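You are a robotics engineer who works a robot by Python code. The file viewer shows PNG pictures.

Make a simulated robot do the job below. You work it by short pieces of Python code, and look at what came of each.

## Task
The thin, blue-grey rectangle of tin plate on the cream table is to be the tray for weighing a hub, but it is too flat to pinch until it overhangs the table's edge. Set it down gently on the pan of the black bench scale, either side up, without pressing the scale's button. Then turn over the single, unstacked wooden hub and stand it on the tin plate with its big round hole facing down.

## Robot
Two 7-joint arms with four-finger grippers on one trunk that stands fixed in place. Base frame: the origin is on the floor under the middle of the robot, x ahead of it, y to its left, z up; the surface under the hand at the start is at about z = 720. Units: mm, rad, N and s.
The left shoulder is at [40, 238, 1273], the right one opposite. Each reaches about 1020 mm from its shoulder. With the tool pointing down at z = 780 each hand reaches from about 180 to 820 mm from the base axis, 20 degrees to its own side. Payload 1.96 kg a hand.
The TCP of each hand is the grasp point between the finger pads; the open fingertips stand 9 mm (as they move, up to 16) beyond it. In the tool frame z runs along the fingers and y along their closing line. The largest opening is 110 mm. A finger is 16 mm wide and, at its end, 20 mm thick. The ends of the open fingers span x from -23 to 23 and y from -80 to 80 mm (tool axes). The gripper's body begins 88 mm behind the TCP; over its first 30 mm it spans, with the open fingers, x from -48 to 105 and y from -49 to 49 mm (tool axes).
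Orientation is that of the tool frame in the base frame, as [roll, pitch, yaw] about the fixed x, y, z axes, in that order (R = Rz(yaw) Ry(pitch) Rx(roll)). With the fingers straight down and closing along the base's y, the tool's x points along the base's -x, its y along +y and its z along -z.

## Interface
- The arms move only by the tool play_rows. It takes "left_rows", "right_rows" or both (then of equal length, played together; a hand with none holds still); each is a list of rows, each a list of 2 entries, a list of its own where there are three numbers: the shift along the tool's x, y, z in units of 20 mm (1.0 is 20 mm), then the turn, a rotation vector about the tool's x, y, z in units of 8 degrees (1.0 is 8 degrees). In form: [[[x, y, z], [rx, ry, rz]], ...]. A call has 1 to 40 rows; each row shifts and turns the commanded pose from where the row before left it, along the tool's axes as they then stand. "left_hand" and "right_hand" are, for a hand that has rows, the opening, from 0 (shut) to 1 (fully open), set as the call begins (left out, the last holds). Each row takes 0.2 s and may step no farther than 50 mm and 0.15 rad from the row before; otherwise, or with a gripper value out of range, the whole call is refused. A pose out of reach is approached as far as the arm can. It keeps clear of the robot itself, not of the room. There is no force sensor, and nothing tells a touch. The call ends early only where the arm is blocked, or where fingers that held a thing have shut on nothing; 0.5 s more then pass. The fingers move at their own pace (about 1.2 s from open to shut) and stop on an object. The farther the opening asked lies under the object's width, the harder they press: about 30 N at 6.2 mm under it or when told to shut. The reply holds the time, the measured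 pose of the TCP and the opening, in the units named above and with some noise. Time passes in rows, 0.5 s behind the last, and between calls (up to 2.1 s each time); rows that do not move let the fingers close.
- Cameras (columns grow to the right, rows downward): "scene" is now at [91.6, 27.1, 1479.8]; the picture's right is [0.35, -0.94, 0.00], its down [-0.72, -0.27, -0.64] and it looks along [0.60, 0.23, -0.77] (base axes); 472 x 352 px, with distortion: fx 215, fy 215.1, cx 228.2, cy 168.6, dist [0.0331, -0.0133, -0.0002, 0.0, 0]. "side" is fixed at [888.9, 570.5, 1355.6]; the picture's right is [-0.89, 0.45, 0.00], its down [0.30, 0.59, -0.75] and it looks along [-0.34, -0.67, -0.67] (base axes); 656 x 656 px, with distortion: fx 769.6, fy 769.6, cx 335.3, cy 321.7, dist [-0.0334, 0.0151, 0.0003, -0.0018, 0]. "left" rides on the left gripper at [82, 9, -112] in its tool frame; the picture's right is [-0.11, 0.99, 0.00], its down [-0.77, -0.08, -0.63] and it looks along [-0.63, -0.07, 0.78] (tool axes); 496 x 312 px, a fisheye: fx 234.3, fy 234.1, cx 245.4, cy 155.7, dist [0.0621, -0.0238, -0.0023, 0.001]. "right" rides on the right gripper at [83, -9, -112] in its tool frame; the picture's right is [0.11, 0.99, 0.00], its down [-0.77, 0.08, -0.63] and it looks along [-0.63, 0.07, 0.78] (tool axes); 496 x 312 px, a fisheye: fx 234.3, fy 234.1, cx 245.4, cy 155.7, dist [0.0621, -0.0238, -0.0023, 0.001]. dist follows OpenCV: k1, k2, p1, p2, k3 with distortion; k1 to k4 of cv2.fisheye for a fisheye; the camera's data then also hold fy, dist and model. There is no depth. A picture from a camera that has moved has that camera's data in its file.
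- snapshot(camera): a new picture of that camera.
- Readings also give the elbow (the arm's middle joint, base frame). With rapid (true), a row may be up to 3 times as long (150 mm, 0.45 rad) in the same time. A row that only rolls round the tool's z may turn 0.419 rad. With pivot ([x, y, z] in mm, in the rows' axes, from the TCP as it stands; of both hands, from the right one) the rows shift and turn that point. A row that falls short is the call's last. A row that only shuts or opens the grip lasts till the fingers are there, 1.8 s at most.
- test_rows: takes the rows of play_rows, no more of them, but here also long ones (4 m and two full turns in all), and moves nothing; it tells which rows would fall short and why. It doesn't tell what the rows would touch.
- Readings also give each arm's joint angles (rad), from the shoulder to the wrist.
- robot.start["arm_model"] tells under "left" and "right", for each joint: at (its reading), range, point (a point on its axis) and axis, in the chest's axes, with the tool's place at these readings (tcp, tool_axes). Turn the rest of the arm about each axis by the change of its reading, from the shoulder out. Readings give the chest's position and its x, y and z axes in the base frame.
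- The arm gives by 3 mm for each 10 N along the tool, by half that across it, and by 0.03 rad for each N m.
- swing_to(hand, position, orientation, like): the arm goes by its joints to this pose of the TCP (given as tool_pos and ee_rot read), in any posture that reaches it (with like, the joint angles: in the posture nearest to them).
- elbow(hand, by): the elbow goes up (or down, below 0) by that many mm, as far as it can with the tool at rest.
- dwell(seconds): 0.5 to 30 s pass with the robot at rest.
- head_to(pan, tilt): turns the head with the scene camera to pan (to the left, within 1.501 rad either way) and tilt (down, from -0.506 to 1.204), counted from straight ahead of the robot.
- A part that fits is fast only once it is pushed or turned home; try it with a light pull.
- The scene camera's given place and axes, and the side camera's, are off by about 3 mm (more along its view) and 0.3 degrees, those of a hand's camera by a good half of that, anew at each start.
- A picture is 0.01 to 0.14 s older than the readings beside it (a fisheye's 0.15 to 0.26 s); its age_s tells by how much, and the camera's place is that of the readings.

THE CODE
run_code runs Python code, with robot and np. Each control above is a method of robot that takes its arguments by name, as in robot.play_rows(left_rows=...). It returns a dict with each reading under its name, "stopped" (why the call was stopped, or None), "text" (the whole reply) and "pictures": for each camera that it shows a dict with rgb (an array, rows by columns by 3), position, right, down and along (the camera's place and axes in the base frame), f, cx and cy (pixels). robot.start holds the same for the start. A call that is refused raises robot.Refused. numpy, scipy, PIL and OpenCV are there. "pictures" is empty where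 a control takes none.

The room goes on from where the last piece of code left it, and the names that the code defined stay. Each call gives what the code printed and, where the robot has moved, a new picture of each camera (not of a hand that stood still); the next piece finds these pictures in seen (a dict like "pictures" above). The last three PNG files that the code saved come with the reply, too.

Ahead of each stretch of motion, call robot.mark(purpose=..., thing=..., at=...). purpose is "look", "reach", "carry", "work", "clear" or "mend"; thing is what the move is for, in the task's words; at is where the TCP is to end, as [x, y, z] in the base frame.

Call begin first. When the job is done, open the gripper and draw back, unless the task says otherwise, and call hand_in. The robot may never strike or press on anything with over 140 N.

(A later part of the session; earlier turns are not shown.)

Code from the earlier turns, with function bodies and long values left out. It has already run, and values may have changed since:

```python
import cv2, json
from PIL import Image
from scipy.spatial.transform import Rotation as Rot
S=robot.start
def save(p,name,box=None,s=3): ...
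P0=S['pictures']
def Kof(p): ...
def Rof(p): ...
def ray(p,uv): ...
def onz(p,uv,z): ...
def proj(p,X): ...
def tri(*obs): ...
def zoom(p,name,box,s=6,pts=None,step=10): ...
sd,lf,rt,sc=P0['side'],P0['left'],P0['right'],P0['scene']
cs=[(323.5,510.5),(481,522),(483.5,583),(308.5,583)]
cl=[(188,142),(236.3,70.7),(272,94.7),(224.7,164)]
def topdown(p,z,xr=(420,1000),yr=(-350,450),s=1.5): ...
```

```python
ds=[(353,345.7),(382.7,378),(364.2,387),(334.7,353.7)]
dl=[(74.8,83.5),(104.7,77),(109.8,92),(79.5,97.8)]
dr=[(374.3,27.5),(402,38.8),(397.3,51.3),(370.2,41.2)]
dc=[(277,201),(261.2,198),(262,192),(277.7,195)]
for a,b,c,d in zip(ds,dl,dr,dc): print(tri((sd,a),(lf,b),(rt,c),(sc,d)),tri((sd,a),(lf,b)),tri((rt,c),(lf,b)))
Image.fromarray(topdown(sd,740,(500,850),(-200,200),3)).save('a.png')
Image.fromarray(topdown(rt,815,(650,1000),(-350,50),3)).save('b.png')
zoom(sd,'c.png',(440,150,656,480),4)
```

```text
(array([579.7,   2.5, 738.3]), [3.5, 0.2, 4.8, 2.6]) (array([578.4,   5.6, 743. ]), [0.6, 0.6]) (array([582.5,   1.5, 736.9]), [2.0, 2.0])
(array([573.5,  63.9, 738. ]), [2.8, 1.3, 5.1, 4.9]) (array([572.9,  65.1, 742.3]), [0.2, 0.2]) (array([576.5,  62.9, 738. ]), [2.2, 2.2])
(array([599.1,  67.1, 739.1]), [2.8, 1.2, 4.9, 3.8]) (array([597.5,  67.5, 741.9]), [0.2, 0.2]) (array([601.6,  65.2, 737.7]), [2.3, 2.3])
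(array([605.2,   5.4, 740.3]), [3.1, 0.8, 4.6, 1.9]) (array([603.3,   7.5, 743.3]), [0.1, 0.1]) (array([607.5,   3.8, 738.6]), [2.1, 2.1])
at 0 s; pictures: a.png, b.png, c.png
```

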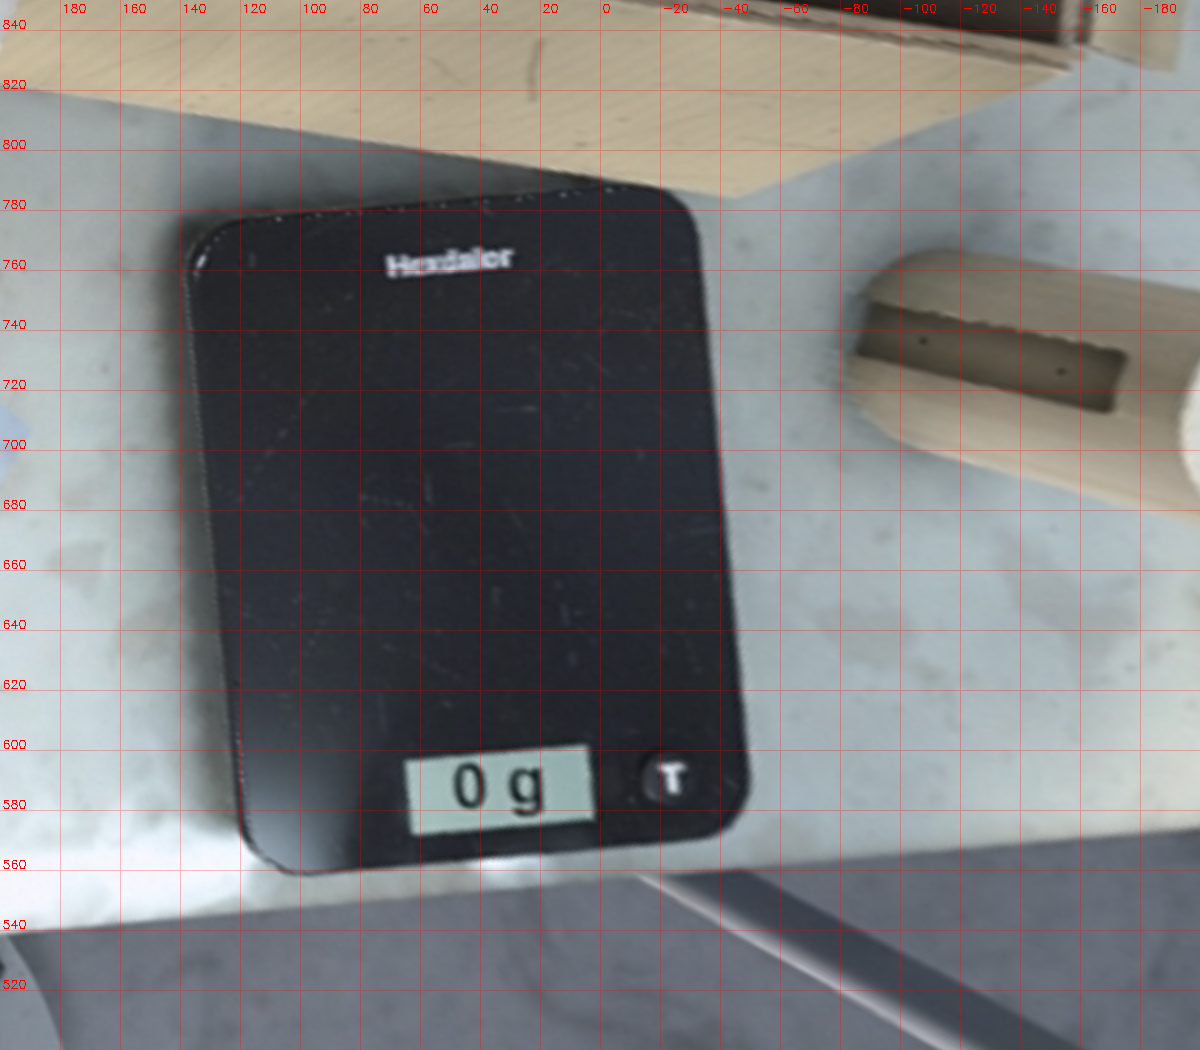

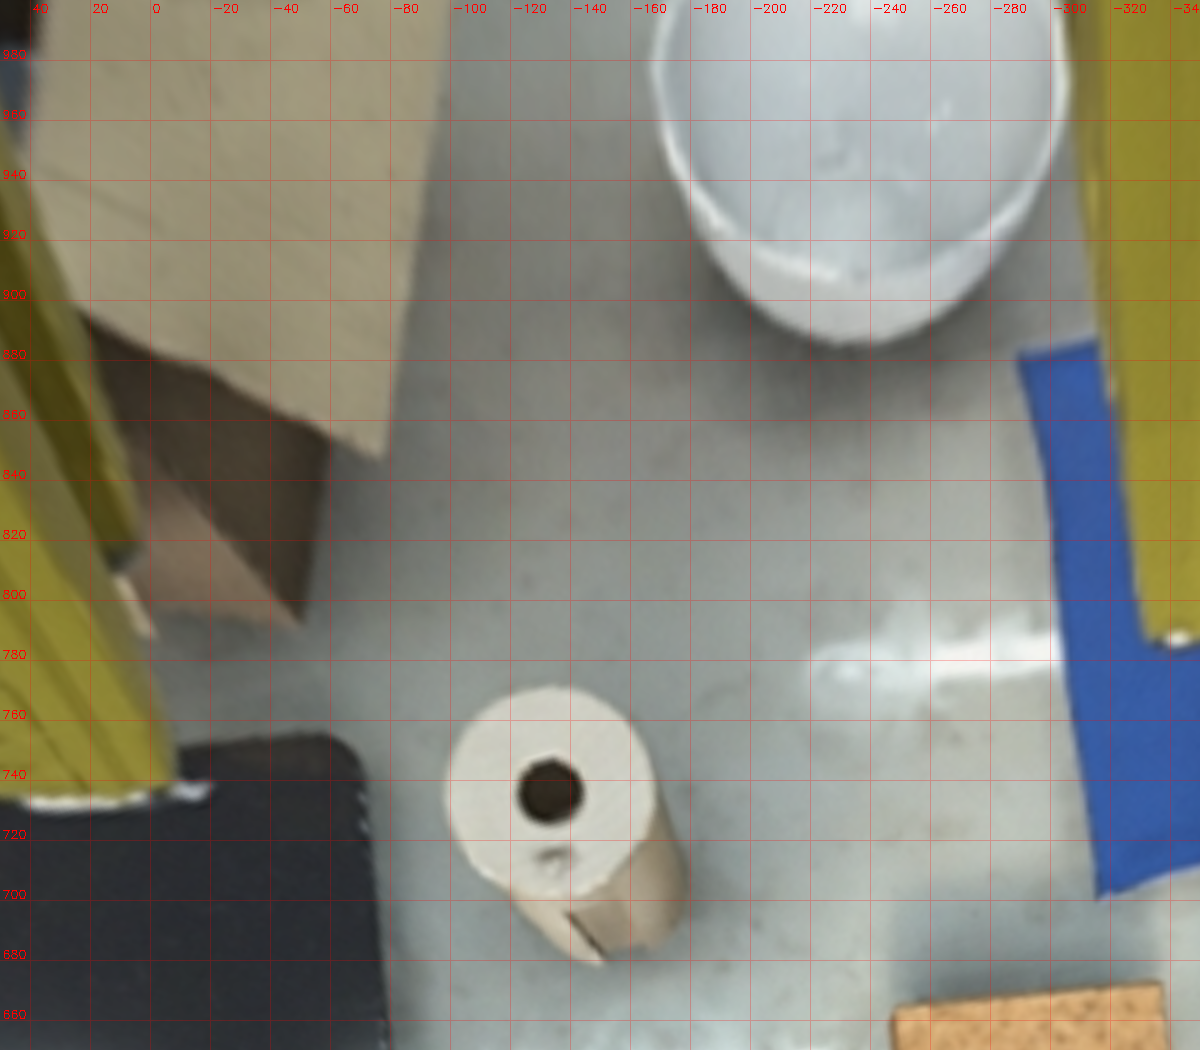

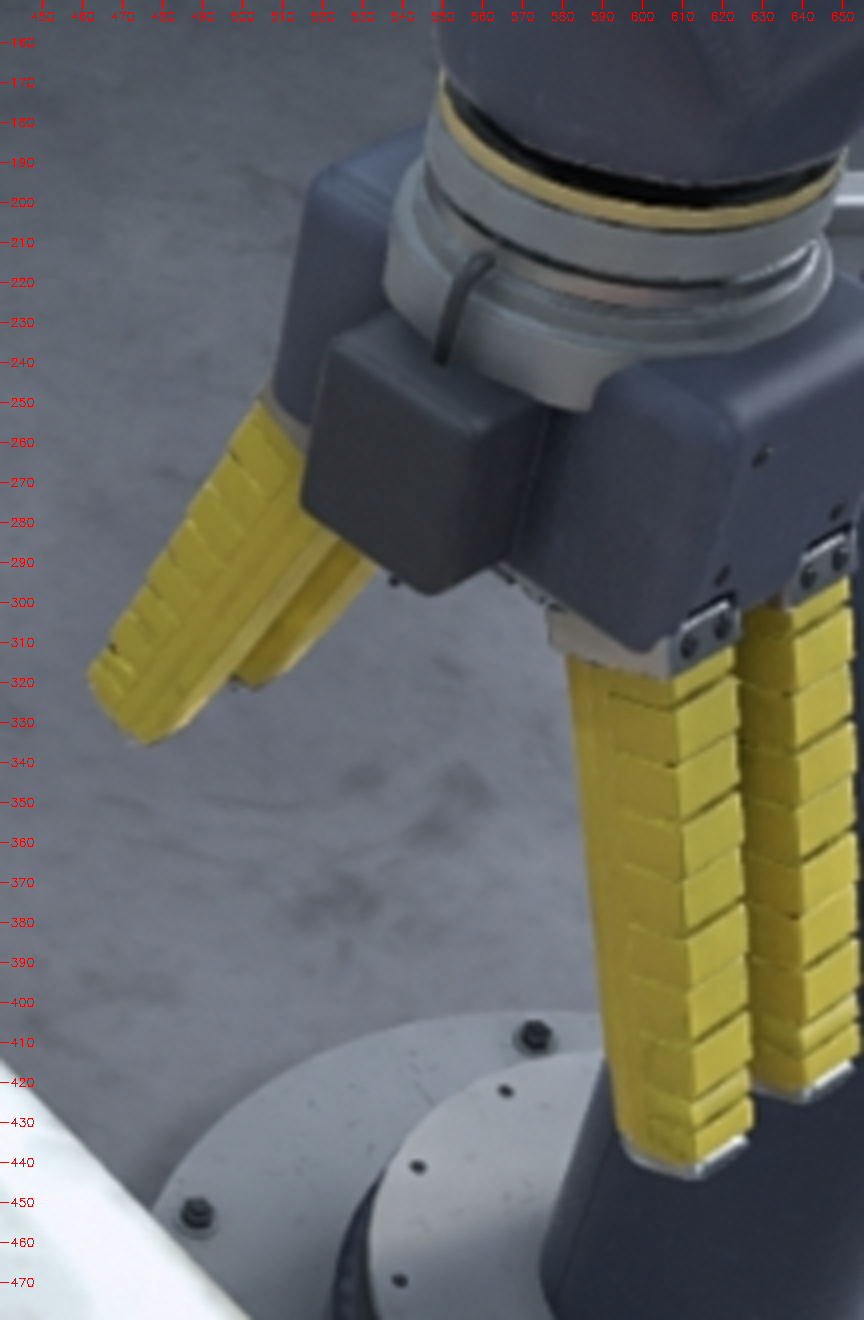

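```python
from scipy.spatial.transform import Slerp
from scipy.interpolate import CubicSpline, PchipInterpolator
def Rm(rpy): return Rot.from_euler('xyz',rpy).as_matrix()
def axes(z,x):
    z=np.array(z,float);z/=np.linalg.norm(z);x=np.array(x,float);x-=z*(x@z);x/=np.linalg.norm(x);return np.stack([x,np.cross(z,x),z],1)
def hd(a): return np.array([np.cos(np.radians(a)),np.sin(np.radians(a)),0.])
def down(a): return axes([0,0,-1],hd(a))
cmd={h:(np.array(S[h+'_tool_pos'],float),Rm(S[h+'_ee_rot'])) for h in('left','right')}
def torows(start,poses):
    p,R=start;rows=[]
    for q,Q in poses:
        rows.append([(R.T@(np.array(q)-p)/20).tolist(),(Rot.from_matrix(R.T@Q).as_rotvec()/np.radians(8)).tolist()]);p,R=np.array(q,float),Q
    return rows
def test(h,poses,start=None):
    r=robot.test_rows(**{h+'_rows':torows(start or cmd[h],poses)});return r
AM=S['arm_model'];CH=np.array(S['chest position'])
def fk(h,q,full=False):
    m=AM[h];R=np.eye(3);t=np.zeros(3);pts=[]
    for i in range(7):
        a=np.array(m['axis'][i]);a/=np.linalg.norm(a);c=np.array(m['point'][i]);pts.append(R@c+t+CH)
        Ri=Rot.from_rotvec(a*(q[i]-m['at'][i])).as_matrix();t=t+R@(c-Ri@c);R=R@Ri
    p=R@np.array(m['tcp'])+t+CH;T=R@np.array(m['tool_axes']).T
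    return (p,T,np.array(pts)) if full else (p,T)
for s in (1,-1):
    poses=[([671,239,760],down(-30+90*s)),([671,239,735],down(-30+90*s)),([577,243,735],down(5+90*s)),([570,243,780],down(5+90*s)),
       ([470,235,780],axes(hd(5)+[0,0,-1],hd(5+90*s))),([440,232,722],axes(hd(5),hd(5+90*s))),([497,236,722],axes(hd(5),hd(5+90*s))),([497,236,770],axes(hd(5),hd(5+90*s))),([520,60,770],axes(hd(5),hd(5+90*s))),([520,60,741],axes(hd(5),hd(5+90*s)))]
    r=test('left',poses);print(s,r['text'],r.keys())
r=robot.snapshot(camera='side');print(r['text'],r.keys())
```

```text
1 every row is in reach dict_keys(['stopped', 'text', 'every row is in reach', 'pictures'])
-1 left hand would fall short: row 9 (row 9: the arm would meet the robot's body; short by 63.0 mm and 0.0 rad; another posture of the arm reaches the last pose) dict_keys(['stopped', 'text', 'left hand would fall short', 'pictures'])
taken dict_keys(['stopped', 'text', 'taken', 'pictures'])
at 0 s; pictures: scene, side
```

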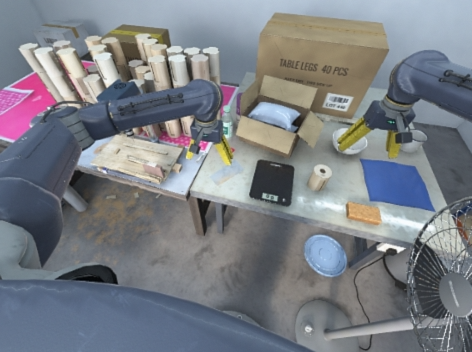

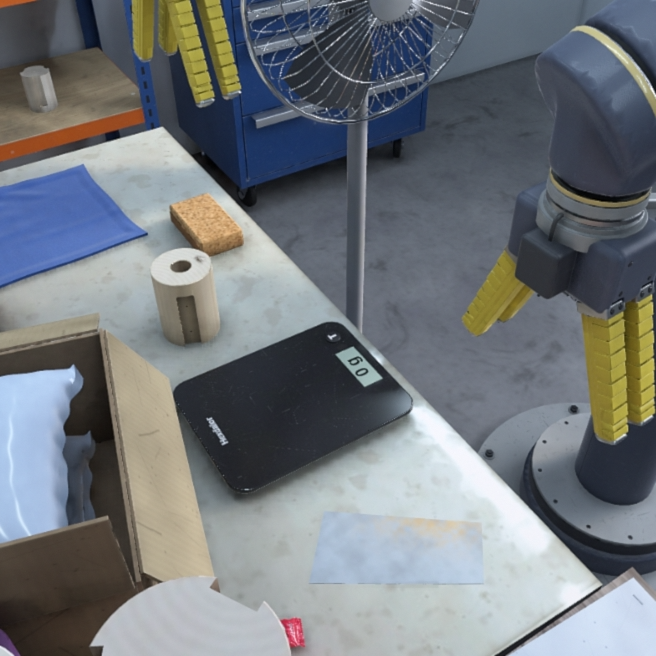

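```python
def path(start,wps,v=40.,w=0.135,ease=3,nmin=1):
    """smooth path through waypoints -> list of poses, one per row"""
    Ps=[np.array(start[0],float)]+[np.array(a,float) for a,_ in wps];Rs=[start[1]]+[b for _,b in wps]
    d=[max(np.linalg.norm(Ps[i+1]-Ps[i])/v,Rot.from_matrix(Rs[i].T@Rs[i+1]).magnitude()/w,1e-3) for i in range(len(wps))]
    t=np.r_[0,np.cumsum(d)];fp=PchipInterpolator(t,np.array(Ps));fr=Slerp(t,Rot.from_matrix(np.array(Rs)))
    u=np.linspace(0,t[-1],2001);pp=fp(u);rr=fr(u)
    c=np.r_[0,np.cumsum(np.maximum(np.linalg.norm(np.diff(pp,axis=0),axis=1)/v,(rr[:-1].inv()*rr[1:]).magnitude()/w))]
    n=nmin
    while True:
        k=np.arange(n);sp=np.minimum(1,np.minimum(k+1,n-k)/ease)
        if sp.sum()>=c[-1]:break
        n+=1
    uu=np.clip(np.interp(np.cumsum(sp)/sp.sum()*c[-1],c,u),0,t[-1]);uu[-1]=t[-1]
    return [(fp(x),fr(x).as_matrix()) for x in uu]
LOG=[]
def report(r,hs):
    for h in hs:
        p=np.array(r[h+'_tool_pos']);R=Rm(r[h+'_ee_rot'])
        print(h,p,'err',(p-cmd[h][0]).round(1),'rot err deg',np.degrees(Rot.from_matrix(R@cmd[h][1].T).as_rotvec()).round(2),'w',r[h+'_width'],'q',r[h+'_joint angles'],'elb',r[h+'_elbow'])
    if r['stopped']: print('STOPPED',r['stopped'],r['text'])
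def play(left=None,right=None,lh=None,rh=None,quiet=False):
    global last
    D={k:list(v) for k,v in(('left',left),('right',right)) if v is not None}
    n=max(len(v) for v in D.values())
    for k in D: D[k]+= [D[k][-1]]*(n-len(D[k]))
    for i in range(0,n,40):
        kw={k+'_rows':torows(cmd[k],D[k][i:i+40]) for k in D}
        if i==0:
            if lh is not None: kw['left_hand']=lh/110
            if rh is not None: kw['right_hand']=rh/110
        r=robot.play_rows(**kw);last=r;LOG.append(r)
        for k in D: cmd[k]=(np.array(D[k][i:i+40][-1][0],float),D[k][i:i+40][-1][1])
        if not quiet or r['stopped']: report(r,D)
        if r['stopped']: break
    return r
PL0=np.array([[702,177,722],[574.5,258,722],[609,311.6,722],[748.5,239.7,722]])
near=(PL0[1]+PL0[2])/2;far=(PL0[0]+PL0[3])/2;u=(far-near)/np.linalg.norm(far-near);a0=np.degrees(np.arctan2(u[1],u[0]));c0=near+92*u
print(a0,c0)
tgt=[c0[0],c0[1],752]
robot.mark(purpose='reach',thing='tin plate',at=[c0[0],c0[1],734])
pp=path(cmd['left'],[([c0[0]-12,c0[1]+3,800],down(a0+90+12)),(tgt,down(a0+90))]);print(len(pp))
r=play(left=pp,lh=50);print(r['text'])
```

```text
-29.79800564392146 [671.586 239.081 722.   ]
19
left [672.5 240.5 751.3] err [ 0.9  1.4 -0.7] rot err deg [ 0.22 -0.08  0.07] w 51.3 q [0.833, 0.401, -0.894, 1.148, 1.435, -1.888, -0.969] elb [360.3, 389.1, 1005.5]
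clock: 4.3
left_tool_pos: [672.5, 240.5, 751.3]
left_ee_rot: [-3.141, -0.004, 1.052]
left_width: 51.3
left_joint angles: [0.833, 0.401, -0.894, 1.148, 1.435, -1.888, -0.969]
left_elbow: [360.3, 389.1, 1005.5]
right_tool_pos: [682.2, -195.9, 1012.1]
right_ee_rot: [3.141, -0.001, -2.996]
right_width: 109.8
right_joint angles: [1.524, 0.541, -1.578, 1.412, 2.126, -1.859, 1.318]
right_elbow: [436.7, -438.6, 1254.5]
left joints allow a turn about the tool's z of: [1.92, -4.014]
chest position: [-0.3, -0.5, 1272.6]
chest axes: [[1.0, 0.0, 0.0], [0.0, 1.0, 0.0], [0.0, 0.0, 1.0]]
head pan, tilt: [0.361, 0.881]
at 4 s; pictures: scene, left, side
```

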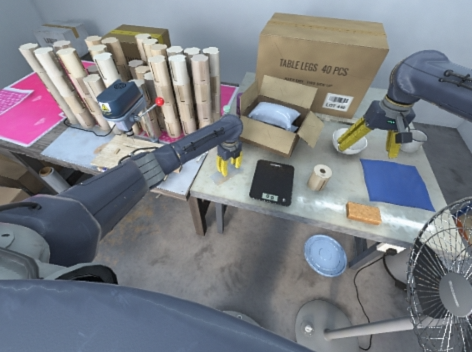

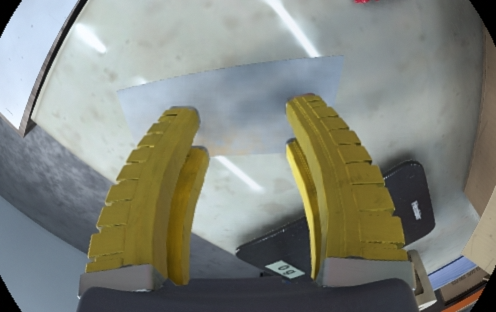

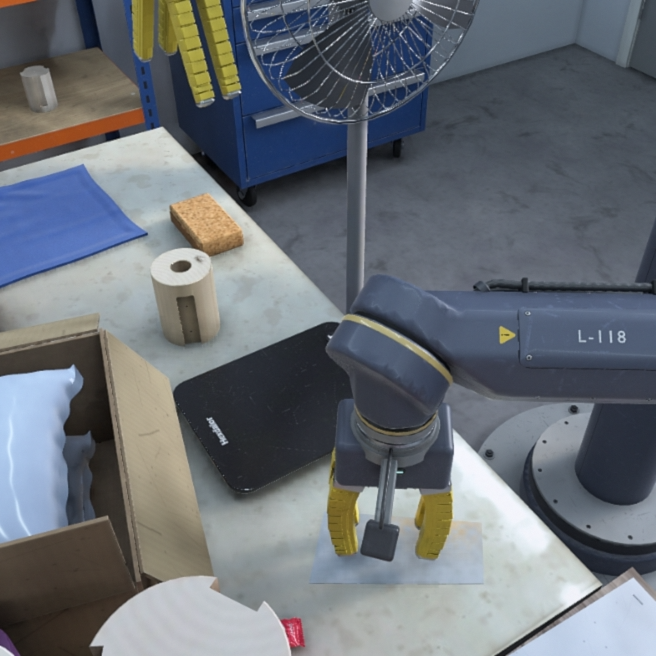

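```python
P1=dict(seen)
zoom(P1['left'],'a.png',(100,40,360,190),5,pts=PL0)
zoom(P1['side'],'b.png',(300,440,500,600),6)
print({k:v for k,v in P1['left'].items() if k!='rgb'})
```

```text
{'position': array([722.9, 307.2, 865.1]), 'right': array([ 0.811, -0.586, -0.001]), 'down': array([-0.457, -0.633,  0.625]), 'along': array([-0.367, -0.506, -0.781]), 'f': 234.3, 'cx': 245.4, 'cy': 155.7, 'fy': 234.1, 'dist': array([ 0.062, -0.024, -0.002,  0.001]), 'model': 'fisheye', 'age_s': 0.175}
at 4 s; pictures: a.png, b.png
```

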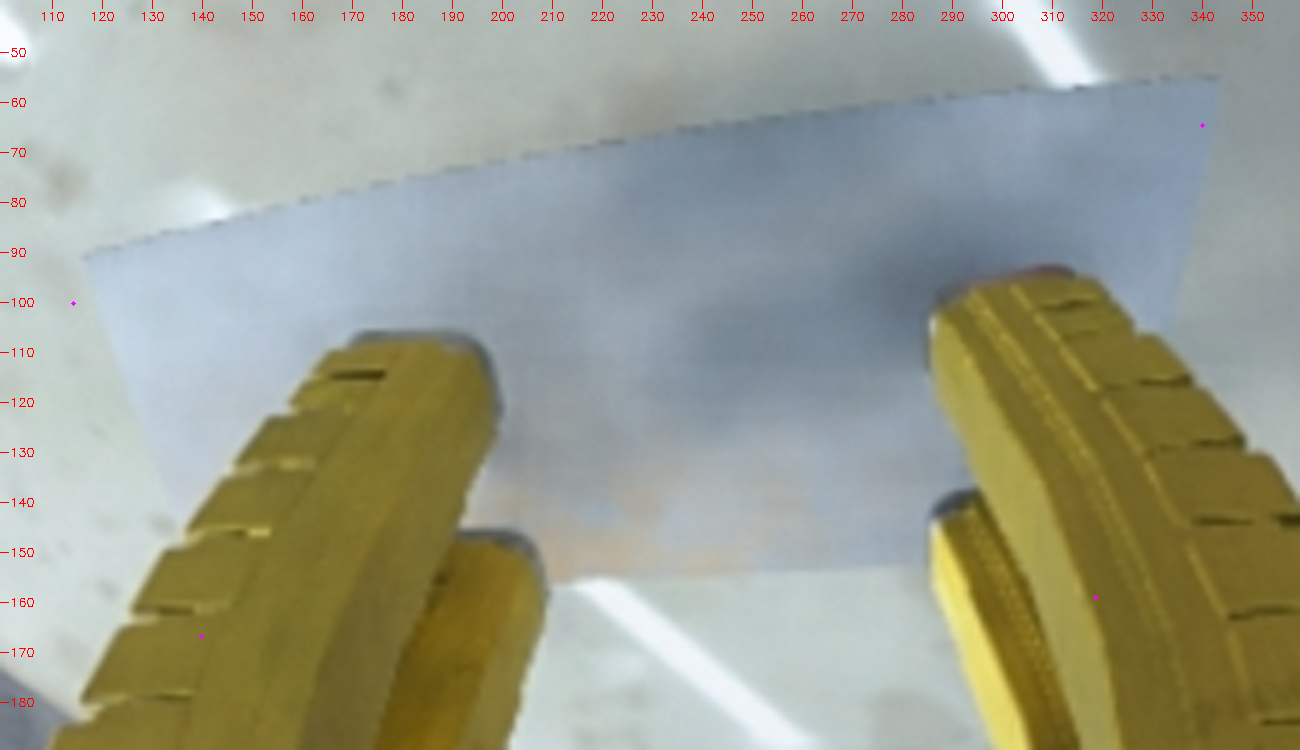

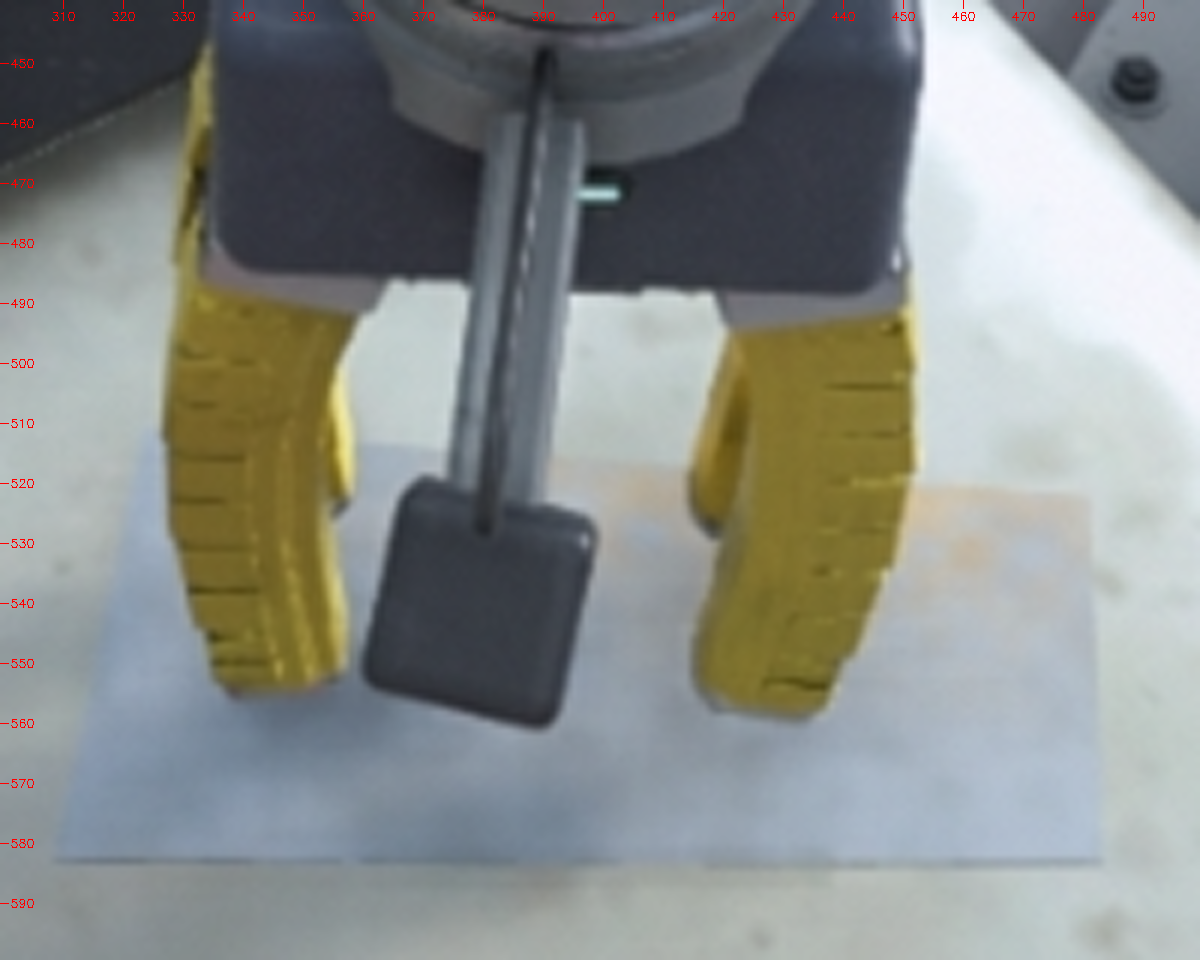

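```python
l1=P1['left']
zoom(l1,'a.png',(230,150,450,290),6)
zoom(l1,'b.png',(0,60,120,160),8)
zoom(lf,'c.png',(270,0,380,80),8)
```

```text
at 4 s; pictures: a.png, b.png, c.png
```

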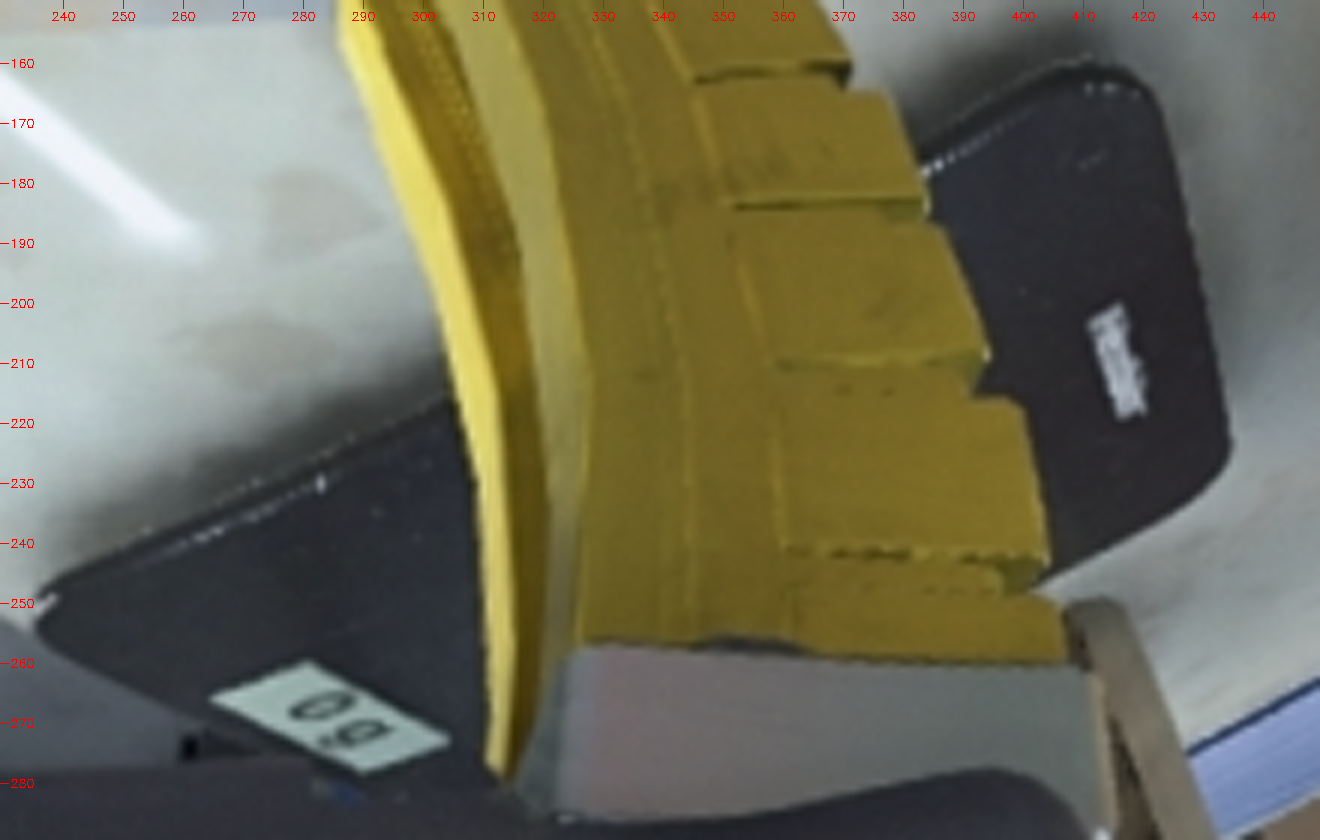

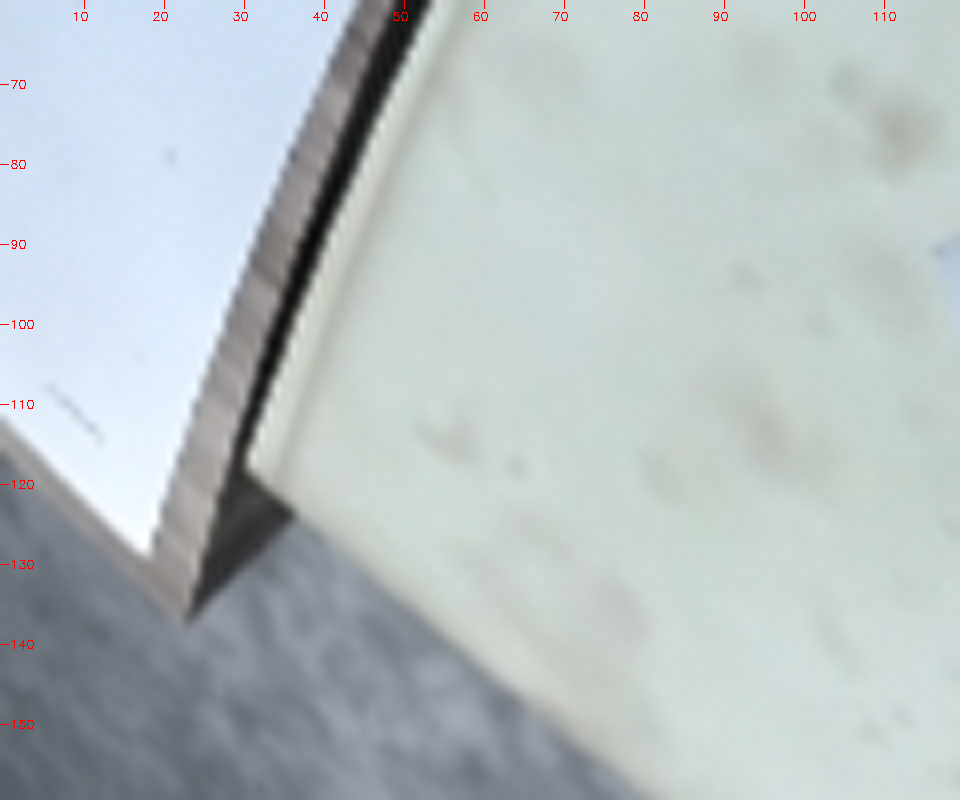

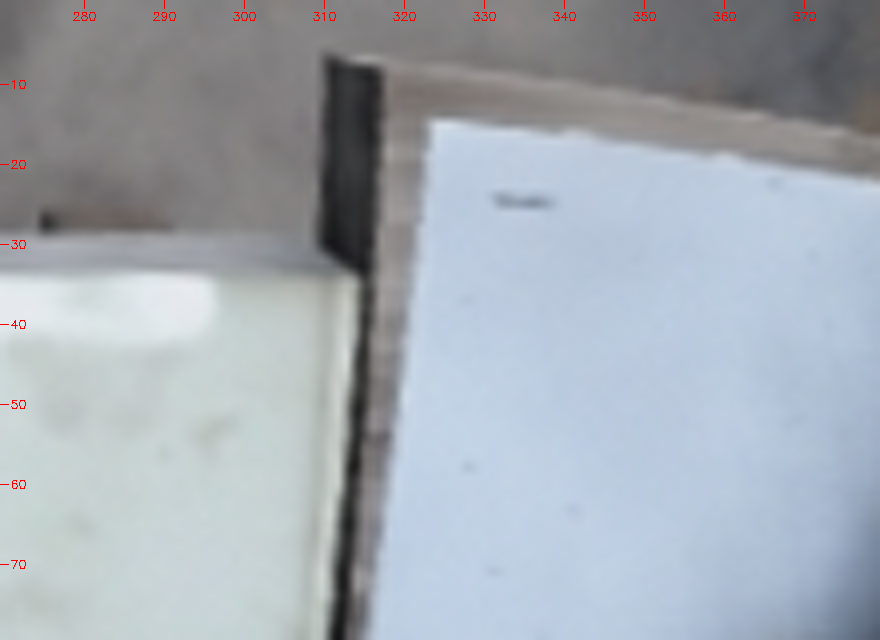

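```python
zoom(sd,'a.png',(560,540,656,630),8)
zoom(rt,'b.png',(390,40,496,170),7)
zoom(P1['scene'],'c.png',(160,110,280,210),8)
```

```text
at 4 s; pictures: a.png, b.png, c.png
```

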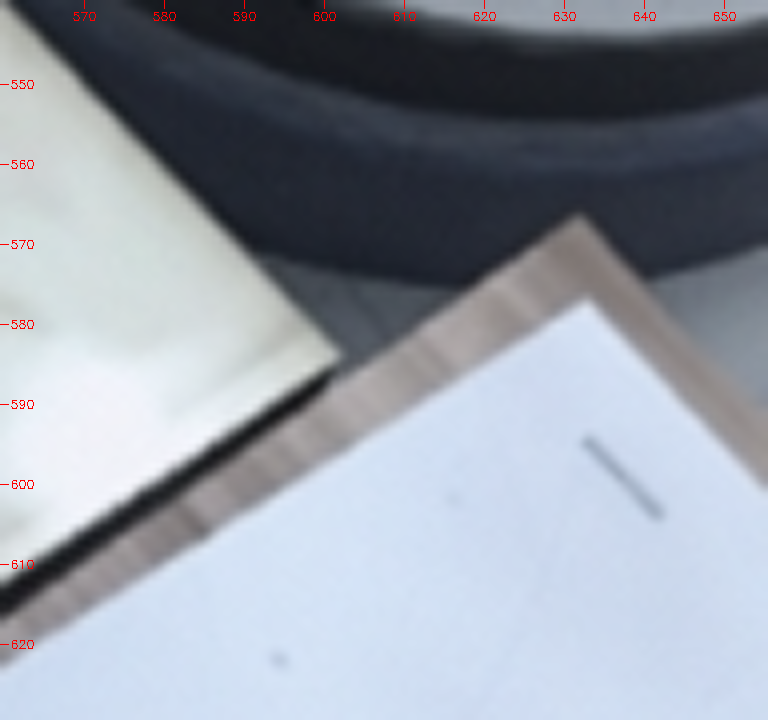

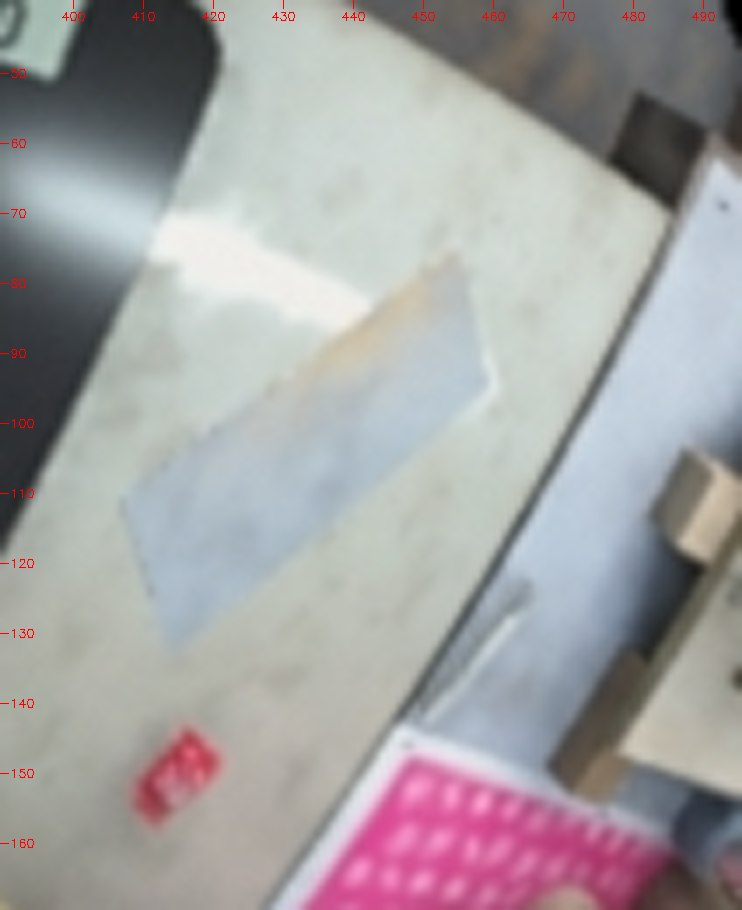

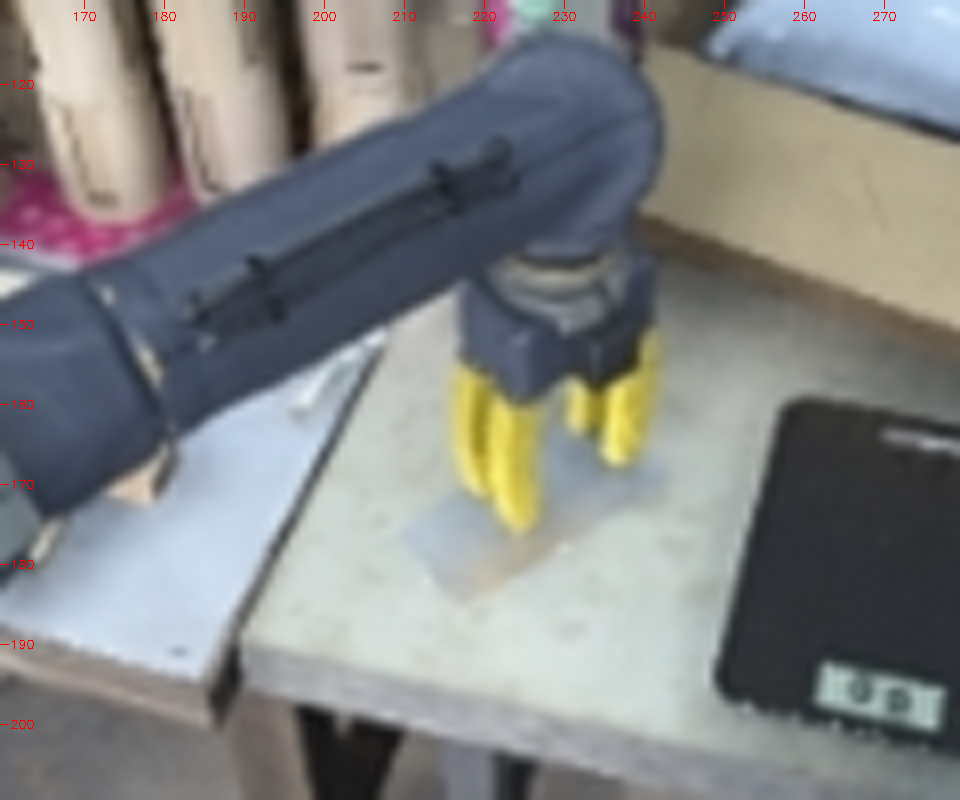

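```python
from scipy.optimize import least_squares
V={'sd':(sd,'side'),'sc':(sc,'scene'),'l0':(lf,'left'),'l1':(l1,'left'),'r0':(rt,'right')}
OB={
'A':dict(sd=cs[0],l0=cl[0],r0=(406.5,111),sc=(243.3,169)),
'B':dict(sd=cs[1],l0=cl[1],r0=(455.3,75.3),sc=(217.3,184.7)),
'C':dict(sd=cs[2],l0=cl[2],l1=(116,91),r0=(460.3,95.3),sc=(209.3,176.3)),
'D':dict(sd=cs[3],l0=cl[3],l1=(343.6,54.7),r0=(414.3,133)),
'd0':dict(sd=ds[0],l0=dl[0],r0=dr[0],sc=dc[0],l1=(289.7,278.5)),
'd1':dict(sd=ds[1],l0=dl[1],r0=dr[1],sc=dc[1],l1=(264.2,265.6)),
'd2':dict(sd=ds[2],l0=dl[2],r0=dr[2],sc=dc[2],l1=(280.8,259.4)),
'd3':dict(sd=ds[3],l0=dl[3],r0=dr[3],sc=dc[3],l1=(305,272.8)),
'tc':dict(sd=(602.3,583.8),l0=(314.5,33.9),l1=(30,118),r0=(485.5,70),sc=(189.7,189.7)),
'pc':dict(sd=(633,576.4),l0=(323,14.2),l1=(18.4,129.8),r0=(491.8,62.2),sc=(184.8,194.7)),
'st':dict(sd=(637.3,599.2),l0=(334.8,24.6),l1=(9.2,111.3),r0=(492.8,69),sc=(181.8,190.8)),
'nc':dict(sd=(631.8,566),l0=(317.2,7.3),l1=(23,137.6)),
'br':dict(sd=(216.7,431),l1=(415.6,210),sc=(275.2,164.6)),
'hub':dict(sd=(180.3,265.7),r0=(278.1,101.2),sc=(322,170.4),l0=(30.7,181)),
}
PLANES=[['A','B','C','D','tc'],['d0','d1','d2','d3','br']]
CAMS=['side','scene','left','right']
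def corr(p,c):
    q=dict(p);R=Rof(p);q['position']=np.array(p['position'])+R@c[:3];R2=R@Rot.from_rotvec(np.radians(c[3:6])).as_matrix()
    q['right'],q['down'],q['along']=R2.T;return q
def BA():
    names=list(OB);X0=np.array([tri(*[(V[v][0],uv) for v,uv in OB[n].items()])[0] for n in names]);hv=[v for v in V if V[v][1] in('left','right')]
    def un(x): return dict(zip(CAMS,x[:24].reshape(4,6))),dict(zip(hv,x[24:24+6*len(hv)].reshape(-1,6))),dict(zip(names,x[24+6*len(hv):].reshape(-1,3)))
    def res(x,show=False):
        C,E,X=un(x);r=[]
        for v,(p,c) in V.items():
            q=corr(p,C[c]+E.get(v,0));ns=[n for n in names if v in OB[n]]
            e=proj(q,[X[n] for n in ns])-np.array([OB[n][v] for n in ns]);r+=list(e.ravel()/0.4)
            if show: print(v,dict(zip(ns,np.linalg.norm(e,axis=1).round(1).tolist())))
        for c in CAMS:
            s=1 if c in('side','scene') else .6;r+=list(C[c]/(s*np.array([3,3,5,.3,.3,.3])))
        for v in hv: r+=list(E[v]/np.array([.4,.4,.4,.08,.08,.08]))
        for pl in PLANES:
            z=np.array([X[n][2] for n in pl]);r+=list((z-z.mean())/.4)
        return np.array(r)
    s=least_squares(res,np.r_[np.zeros(24+6*len(hv)),X0.ravel()]);res(s.x,True);C,E,X=un(s.x)
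    sg=un(np.sqrt(np.diag(np.linalg.inv(s.jac.T@s.jac))))[2]
    print('cost',s.cost);[print(k,v) for k,v in {**C,**E}.items()];[print(k,v.round(1),sg[k].round(1)) for k,v in X.items()]
    return C,X
CC,XX=BA()
def cam(P,k): return corr(P[k],CC[k])
```

```text
sd {'A': 0.0, 'B': 0.2, 'C': 0.0, 'D': 0.0, 'd0': 0.1, 'd1': 0.2, 'd2': 0.1, 'd3': 0.2, 'tc': 0.2, 'pc': 0.2, 'st': 0.2, 'nc': 0.4, 'br': 0.1, 'hub': 0.0}
sc {'A': 0.8, 'B': 0.8, 'C': 0.3, 'd0': 0.4, 'd1': 0.8, 'd2': 0.5, 'd3': 0.6, 'tc': 0.4, 'pc': 0.4, 'st': 0.2, 'br': 0.3, 'hub': 0.2}
l0 {'A': 0.5, 'B': 0.3, 'C': 0.2, 'D': 0.2, 'd0': 0.4, 'd1': 0.1, 'd2': 0.2, 'd3': 0.4, 'tc': 0.1, 'pc': 0.3, 'st': 0.2, 'nc': 0.2, 'hub': 0.2}
l1 {'C': 0.1, 'D': 0.2, 'd0': 0.5, 'd1': 0.1, 'd2': 0.3, 'd3': 0.3, 'tc': 0.1, 'pc': 0.2, 'st': 0.4, 'nc': 0.5, 'br': 0.1}
r0 {'A': 0.5, 'B': 0.6, 'C': 0.5, 'D': 0.8, 'd0': 0.3, 'd1': 0.3, 'd2': 0.1, 'd3': 0.1, 'tc': 0.6, 'pc': 0.1, 'st': 0.1, 'hub': 0.1}
cost 28.107120452700045
side [-1.329  1.36   0.931 -0.254 -0.267  0.035]
scene [ 0.81  -1.322 -2.507  0.114  0.153  0.086]
left [ 0.55   0.728  1.895 -0.097  0.153 -0.085]
right [-0.56  -0.615 -1.269  0.055 -0.107  0.036]
l0 [ 0.051 -0.05   0.103 -0.004  0.022  0.014]
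l1 [-0.024  0.086 -0.07  -0.016  0.008 -0.031]
r0 [-0.028 -0.03  -0.023  0.011 -0.021  0.007]
A [707.6 178.1 718.2] [0.7 0.7 1.9]
B [579.1 259.  718.6] [0.6 0.6 1.9]
C [613.4 312.8 718.5] [0.6 0.6 1.9]
D [753.5 241.2 718.4] [0.7 0.6 1.9]
d0 [583.    2.2 735.7] [0.7 0.9 1.9]
d1 [577.6  63.4 735.7] [0.6 0.7 1.9]
d2 [602.8  66.1 735.7] [0.6 0.7 1.9]
d3 [608.3   4.7 735.9] [0.7 0.9 1.9]
tc [518.1 362.3 718. ] [0.7 0.7 1.9]
pc [489.  369.7 718.6] [0.7 0.7 1.9]
st [500.8 388.3 718.4] [0.7 0.8 1.9]
nc [481.6 361.1 717. ] [0.8 0.7 2. ]
br [768.8  51.3 735.6] [0.8 1.  1.9]
hub [ 735.8 -134.3  812.4] [1.  1.2 1.9]
at 4 s; pictures: none, as the robot has not moved
```

```python
PL0=np.array([XX[k] for k in 'ABCD'])
near=(PL0[1]+PL0[2])/2;far=(PL0[0]+PL0[3])/2;u=(far-near)/np.linalg.norm(far-near);a0=np.degrees(np.arctan2(u[1],u[0]));c0=near+92*u
print(c0,a0)
c0[:2]-=[0.6,1.0]
Rd=down(a0+90)
r=play(left=[([c0[0]-1.5,c0[1],746],Rd),([c0[0],c0[1],740],Rd),([c0[0],c0[1],736],Rd),([c0[0],c0[1],733.5],Rd),([c0[0],c0[1],732],Rd)])
```

```text
[676.257 240.477 718.42 ] -29.56687919400229
left [677.2 240.6 735.8] err [1.5 1.1 3.8] rot err deg [ 0.18 -0.27  0.24] w 50.4 q [0.827, 0.382, -0.892, 1.094, 1.398, -1.836, -1.011] elb [364.6, 378.3, 1004.9]
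at 6 s; pictures: scene, left, side
```

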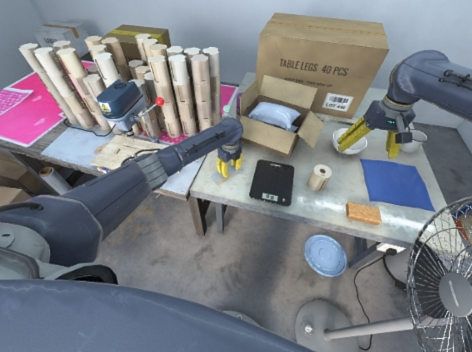

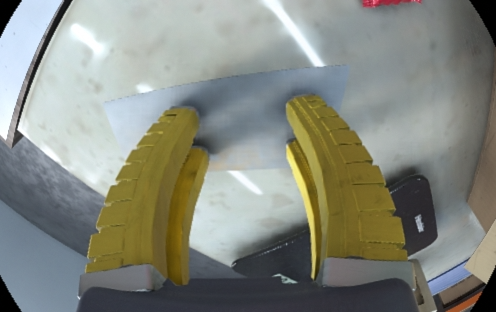

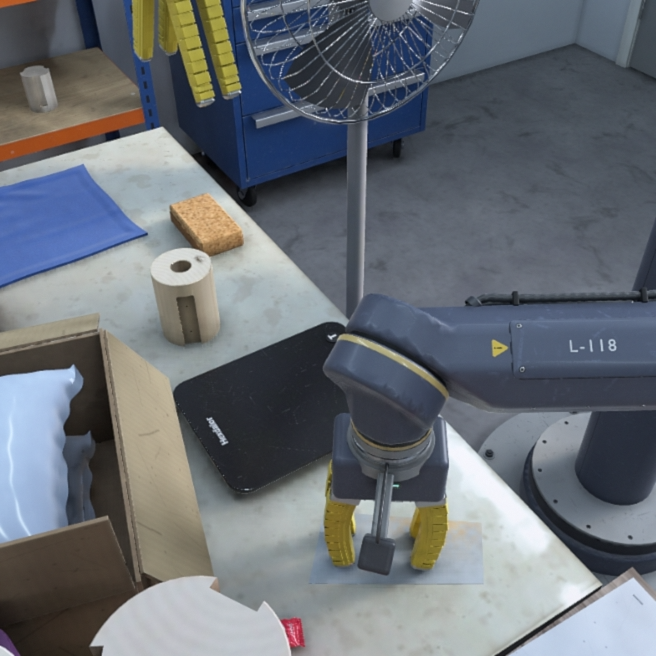

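```python
sdc=cam(P0,'side')
def edge_pts(p,a,b,n=12,half=5):
    g=p['rgb'].astype(np.float32).mean(2);a=np.array(a,float);b=np.array(b,float);d=(b-a)/np.linalg.norm(b-a);nn=np.array([-d[1],d[0]]);out=[]
    for t in np.linspace(0,1,n):
        c=a+(b-a)*t;s=np.arange(-half,half+.01,.25)
        pr=np.mean([cv2.remap(g,(c[0]+k*d[0]+s*nn[0]).astype(np.float32)[None],(c[1]+k*d[1]+s*nn[1]).astype(np.float32)[None],cv2.INTER_CUBIC)[0] for k in(-2,-1,0,1,2)],0)
        gr=np.abs(np.gradient(pr));i=gr.argmax();lo,hi=max(i-4,0),i+5;out.append(c+nn*(s[lo:hi]*gr[lo:hi]).sum()/gr[lo:hi].sum())
    return np.array(out)
E=np.array([onz(sdc,uv,719) for uv in edge_pts(sd,(590,571),(440,414),8,6)]+[onz(sdc,uv,719) for uv in edge_pts(sd,(325,293),(230,195),5,6)]);print(E)
ek=np.polyfit(E[:,1],E[:,0],1);EA=np.degrees(np.arctan(-ek[0]));print(ek,EA)
N=hd(EA);e0=np.array([np.polyval(ek,238),238,0])
c1=e0+50*N-[1,1,0];c1[2]=733;print(c1)
robot.mark(purpose='work',thing='tin plate',at=c1.tolist())
pp=path(cmd['left'],[(c1,down(EA+90))],v=10,w=0.07);print(len(pp))
r=play(left=pp)
```

```text
[[ 520.226  347.663  719.   ]
 [ 522.751  320.383  719.   ]
 [ 525.49   291.821  719.   ]
 [ 528.128  261.79   719.   ]
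 [ 531.249  230.342  719.   ]
 [ 534.469  197.245  719.   ]
 [ 537.53   162.257  719.   ]
 [ 541.313  125.532  719.   ]
 [ 563.772 -114.606  719.   ]
 [ 569.233 -174.885  719.   ]
 [ 575.122 -240.056  719.   ]
 [ 581.682 -310.631  719.   ]
 [ 588.37  -387.829  719.   ]]
[ -0.093 552.723] 5.322995397498655
[579.332 241.639 733.   ]
12
left [583.2 241.5 735.5] err [ 3.9 -0.1  2.5] rot err deg [-0.14 -0.33 -0.04] w 49.5 q [0.663, 0.532, -0.887, 1.501, 1.452, -1.95, -0.157] elb [297.7, 443.8, 974.4]
at 9 s; pictures: scene, left, side
```

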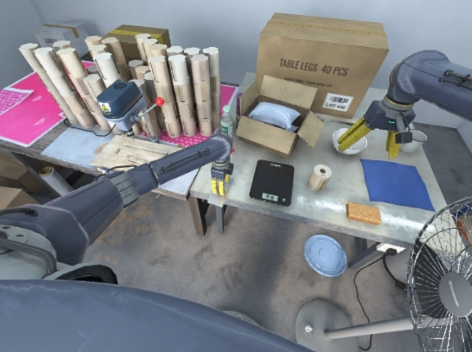

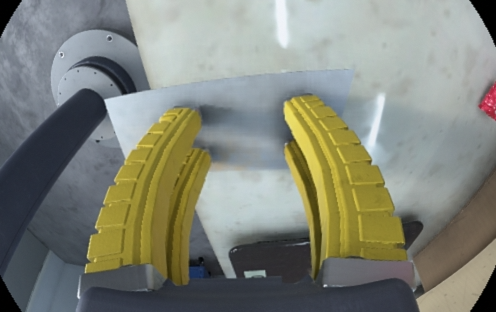

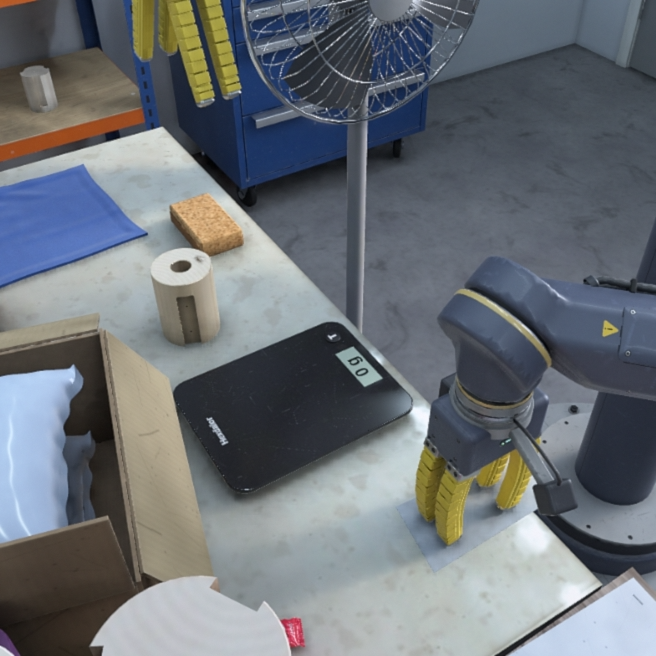

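```python
P2=dict(seen)
Image.fromarray(topdown(cam(P2,'left'),719.5,(460,680),(160,330),5)).save('a.png')
Image.fromarray(topdown(cam(P2,'side'),719.5,(460,680),(160,330),5)).save('b.png')
```

```text
at 9 s; pictures: a.png, b.png
```

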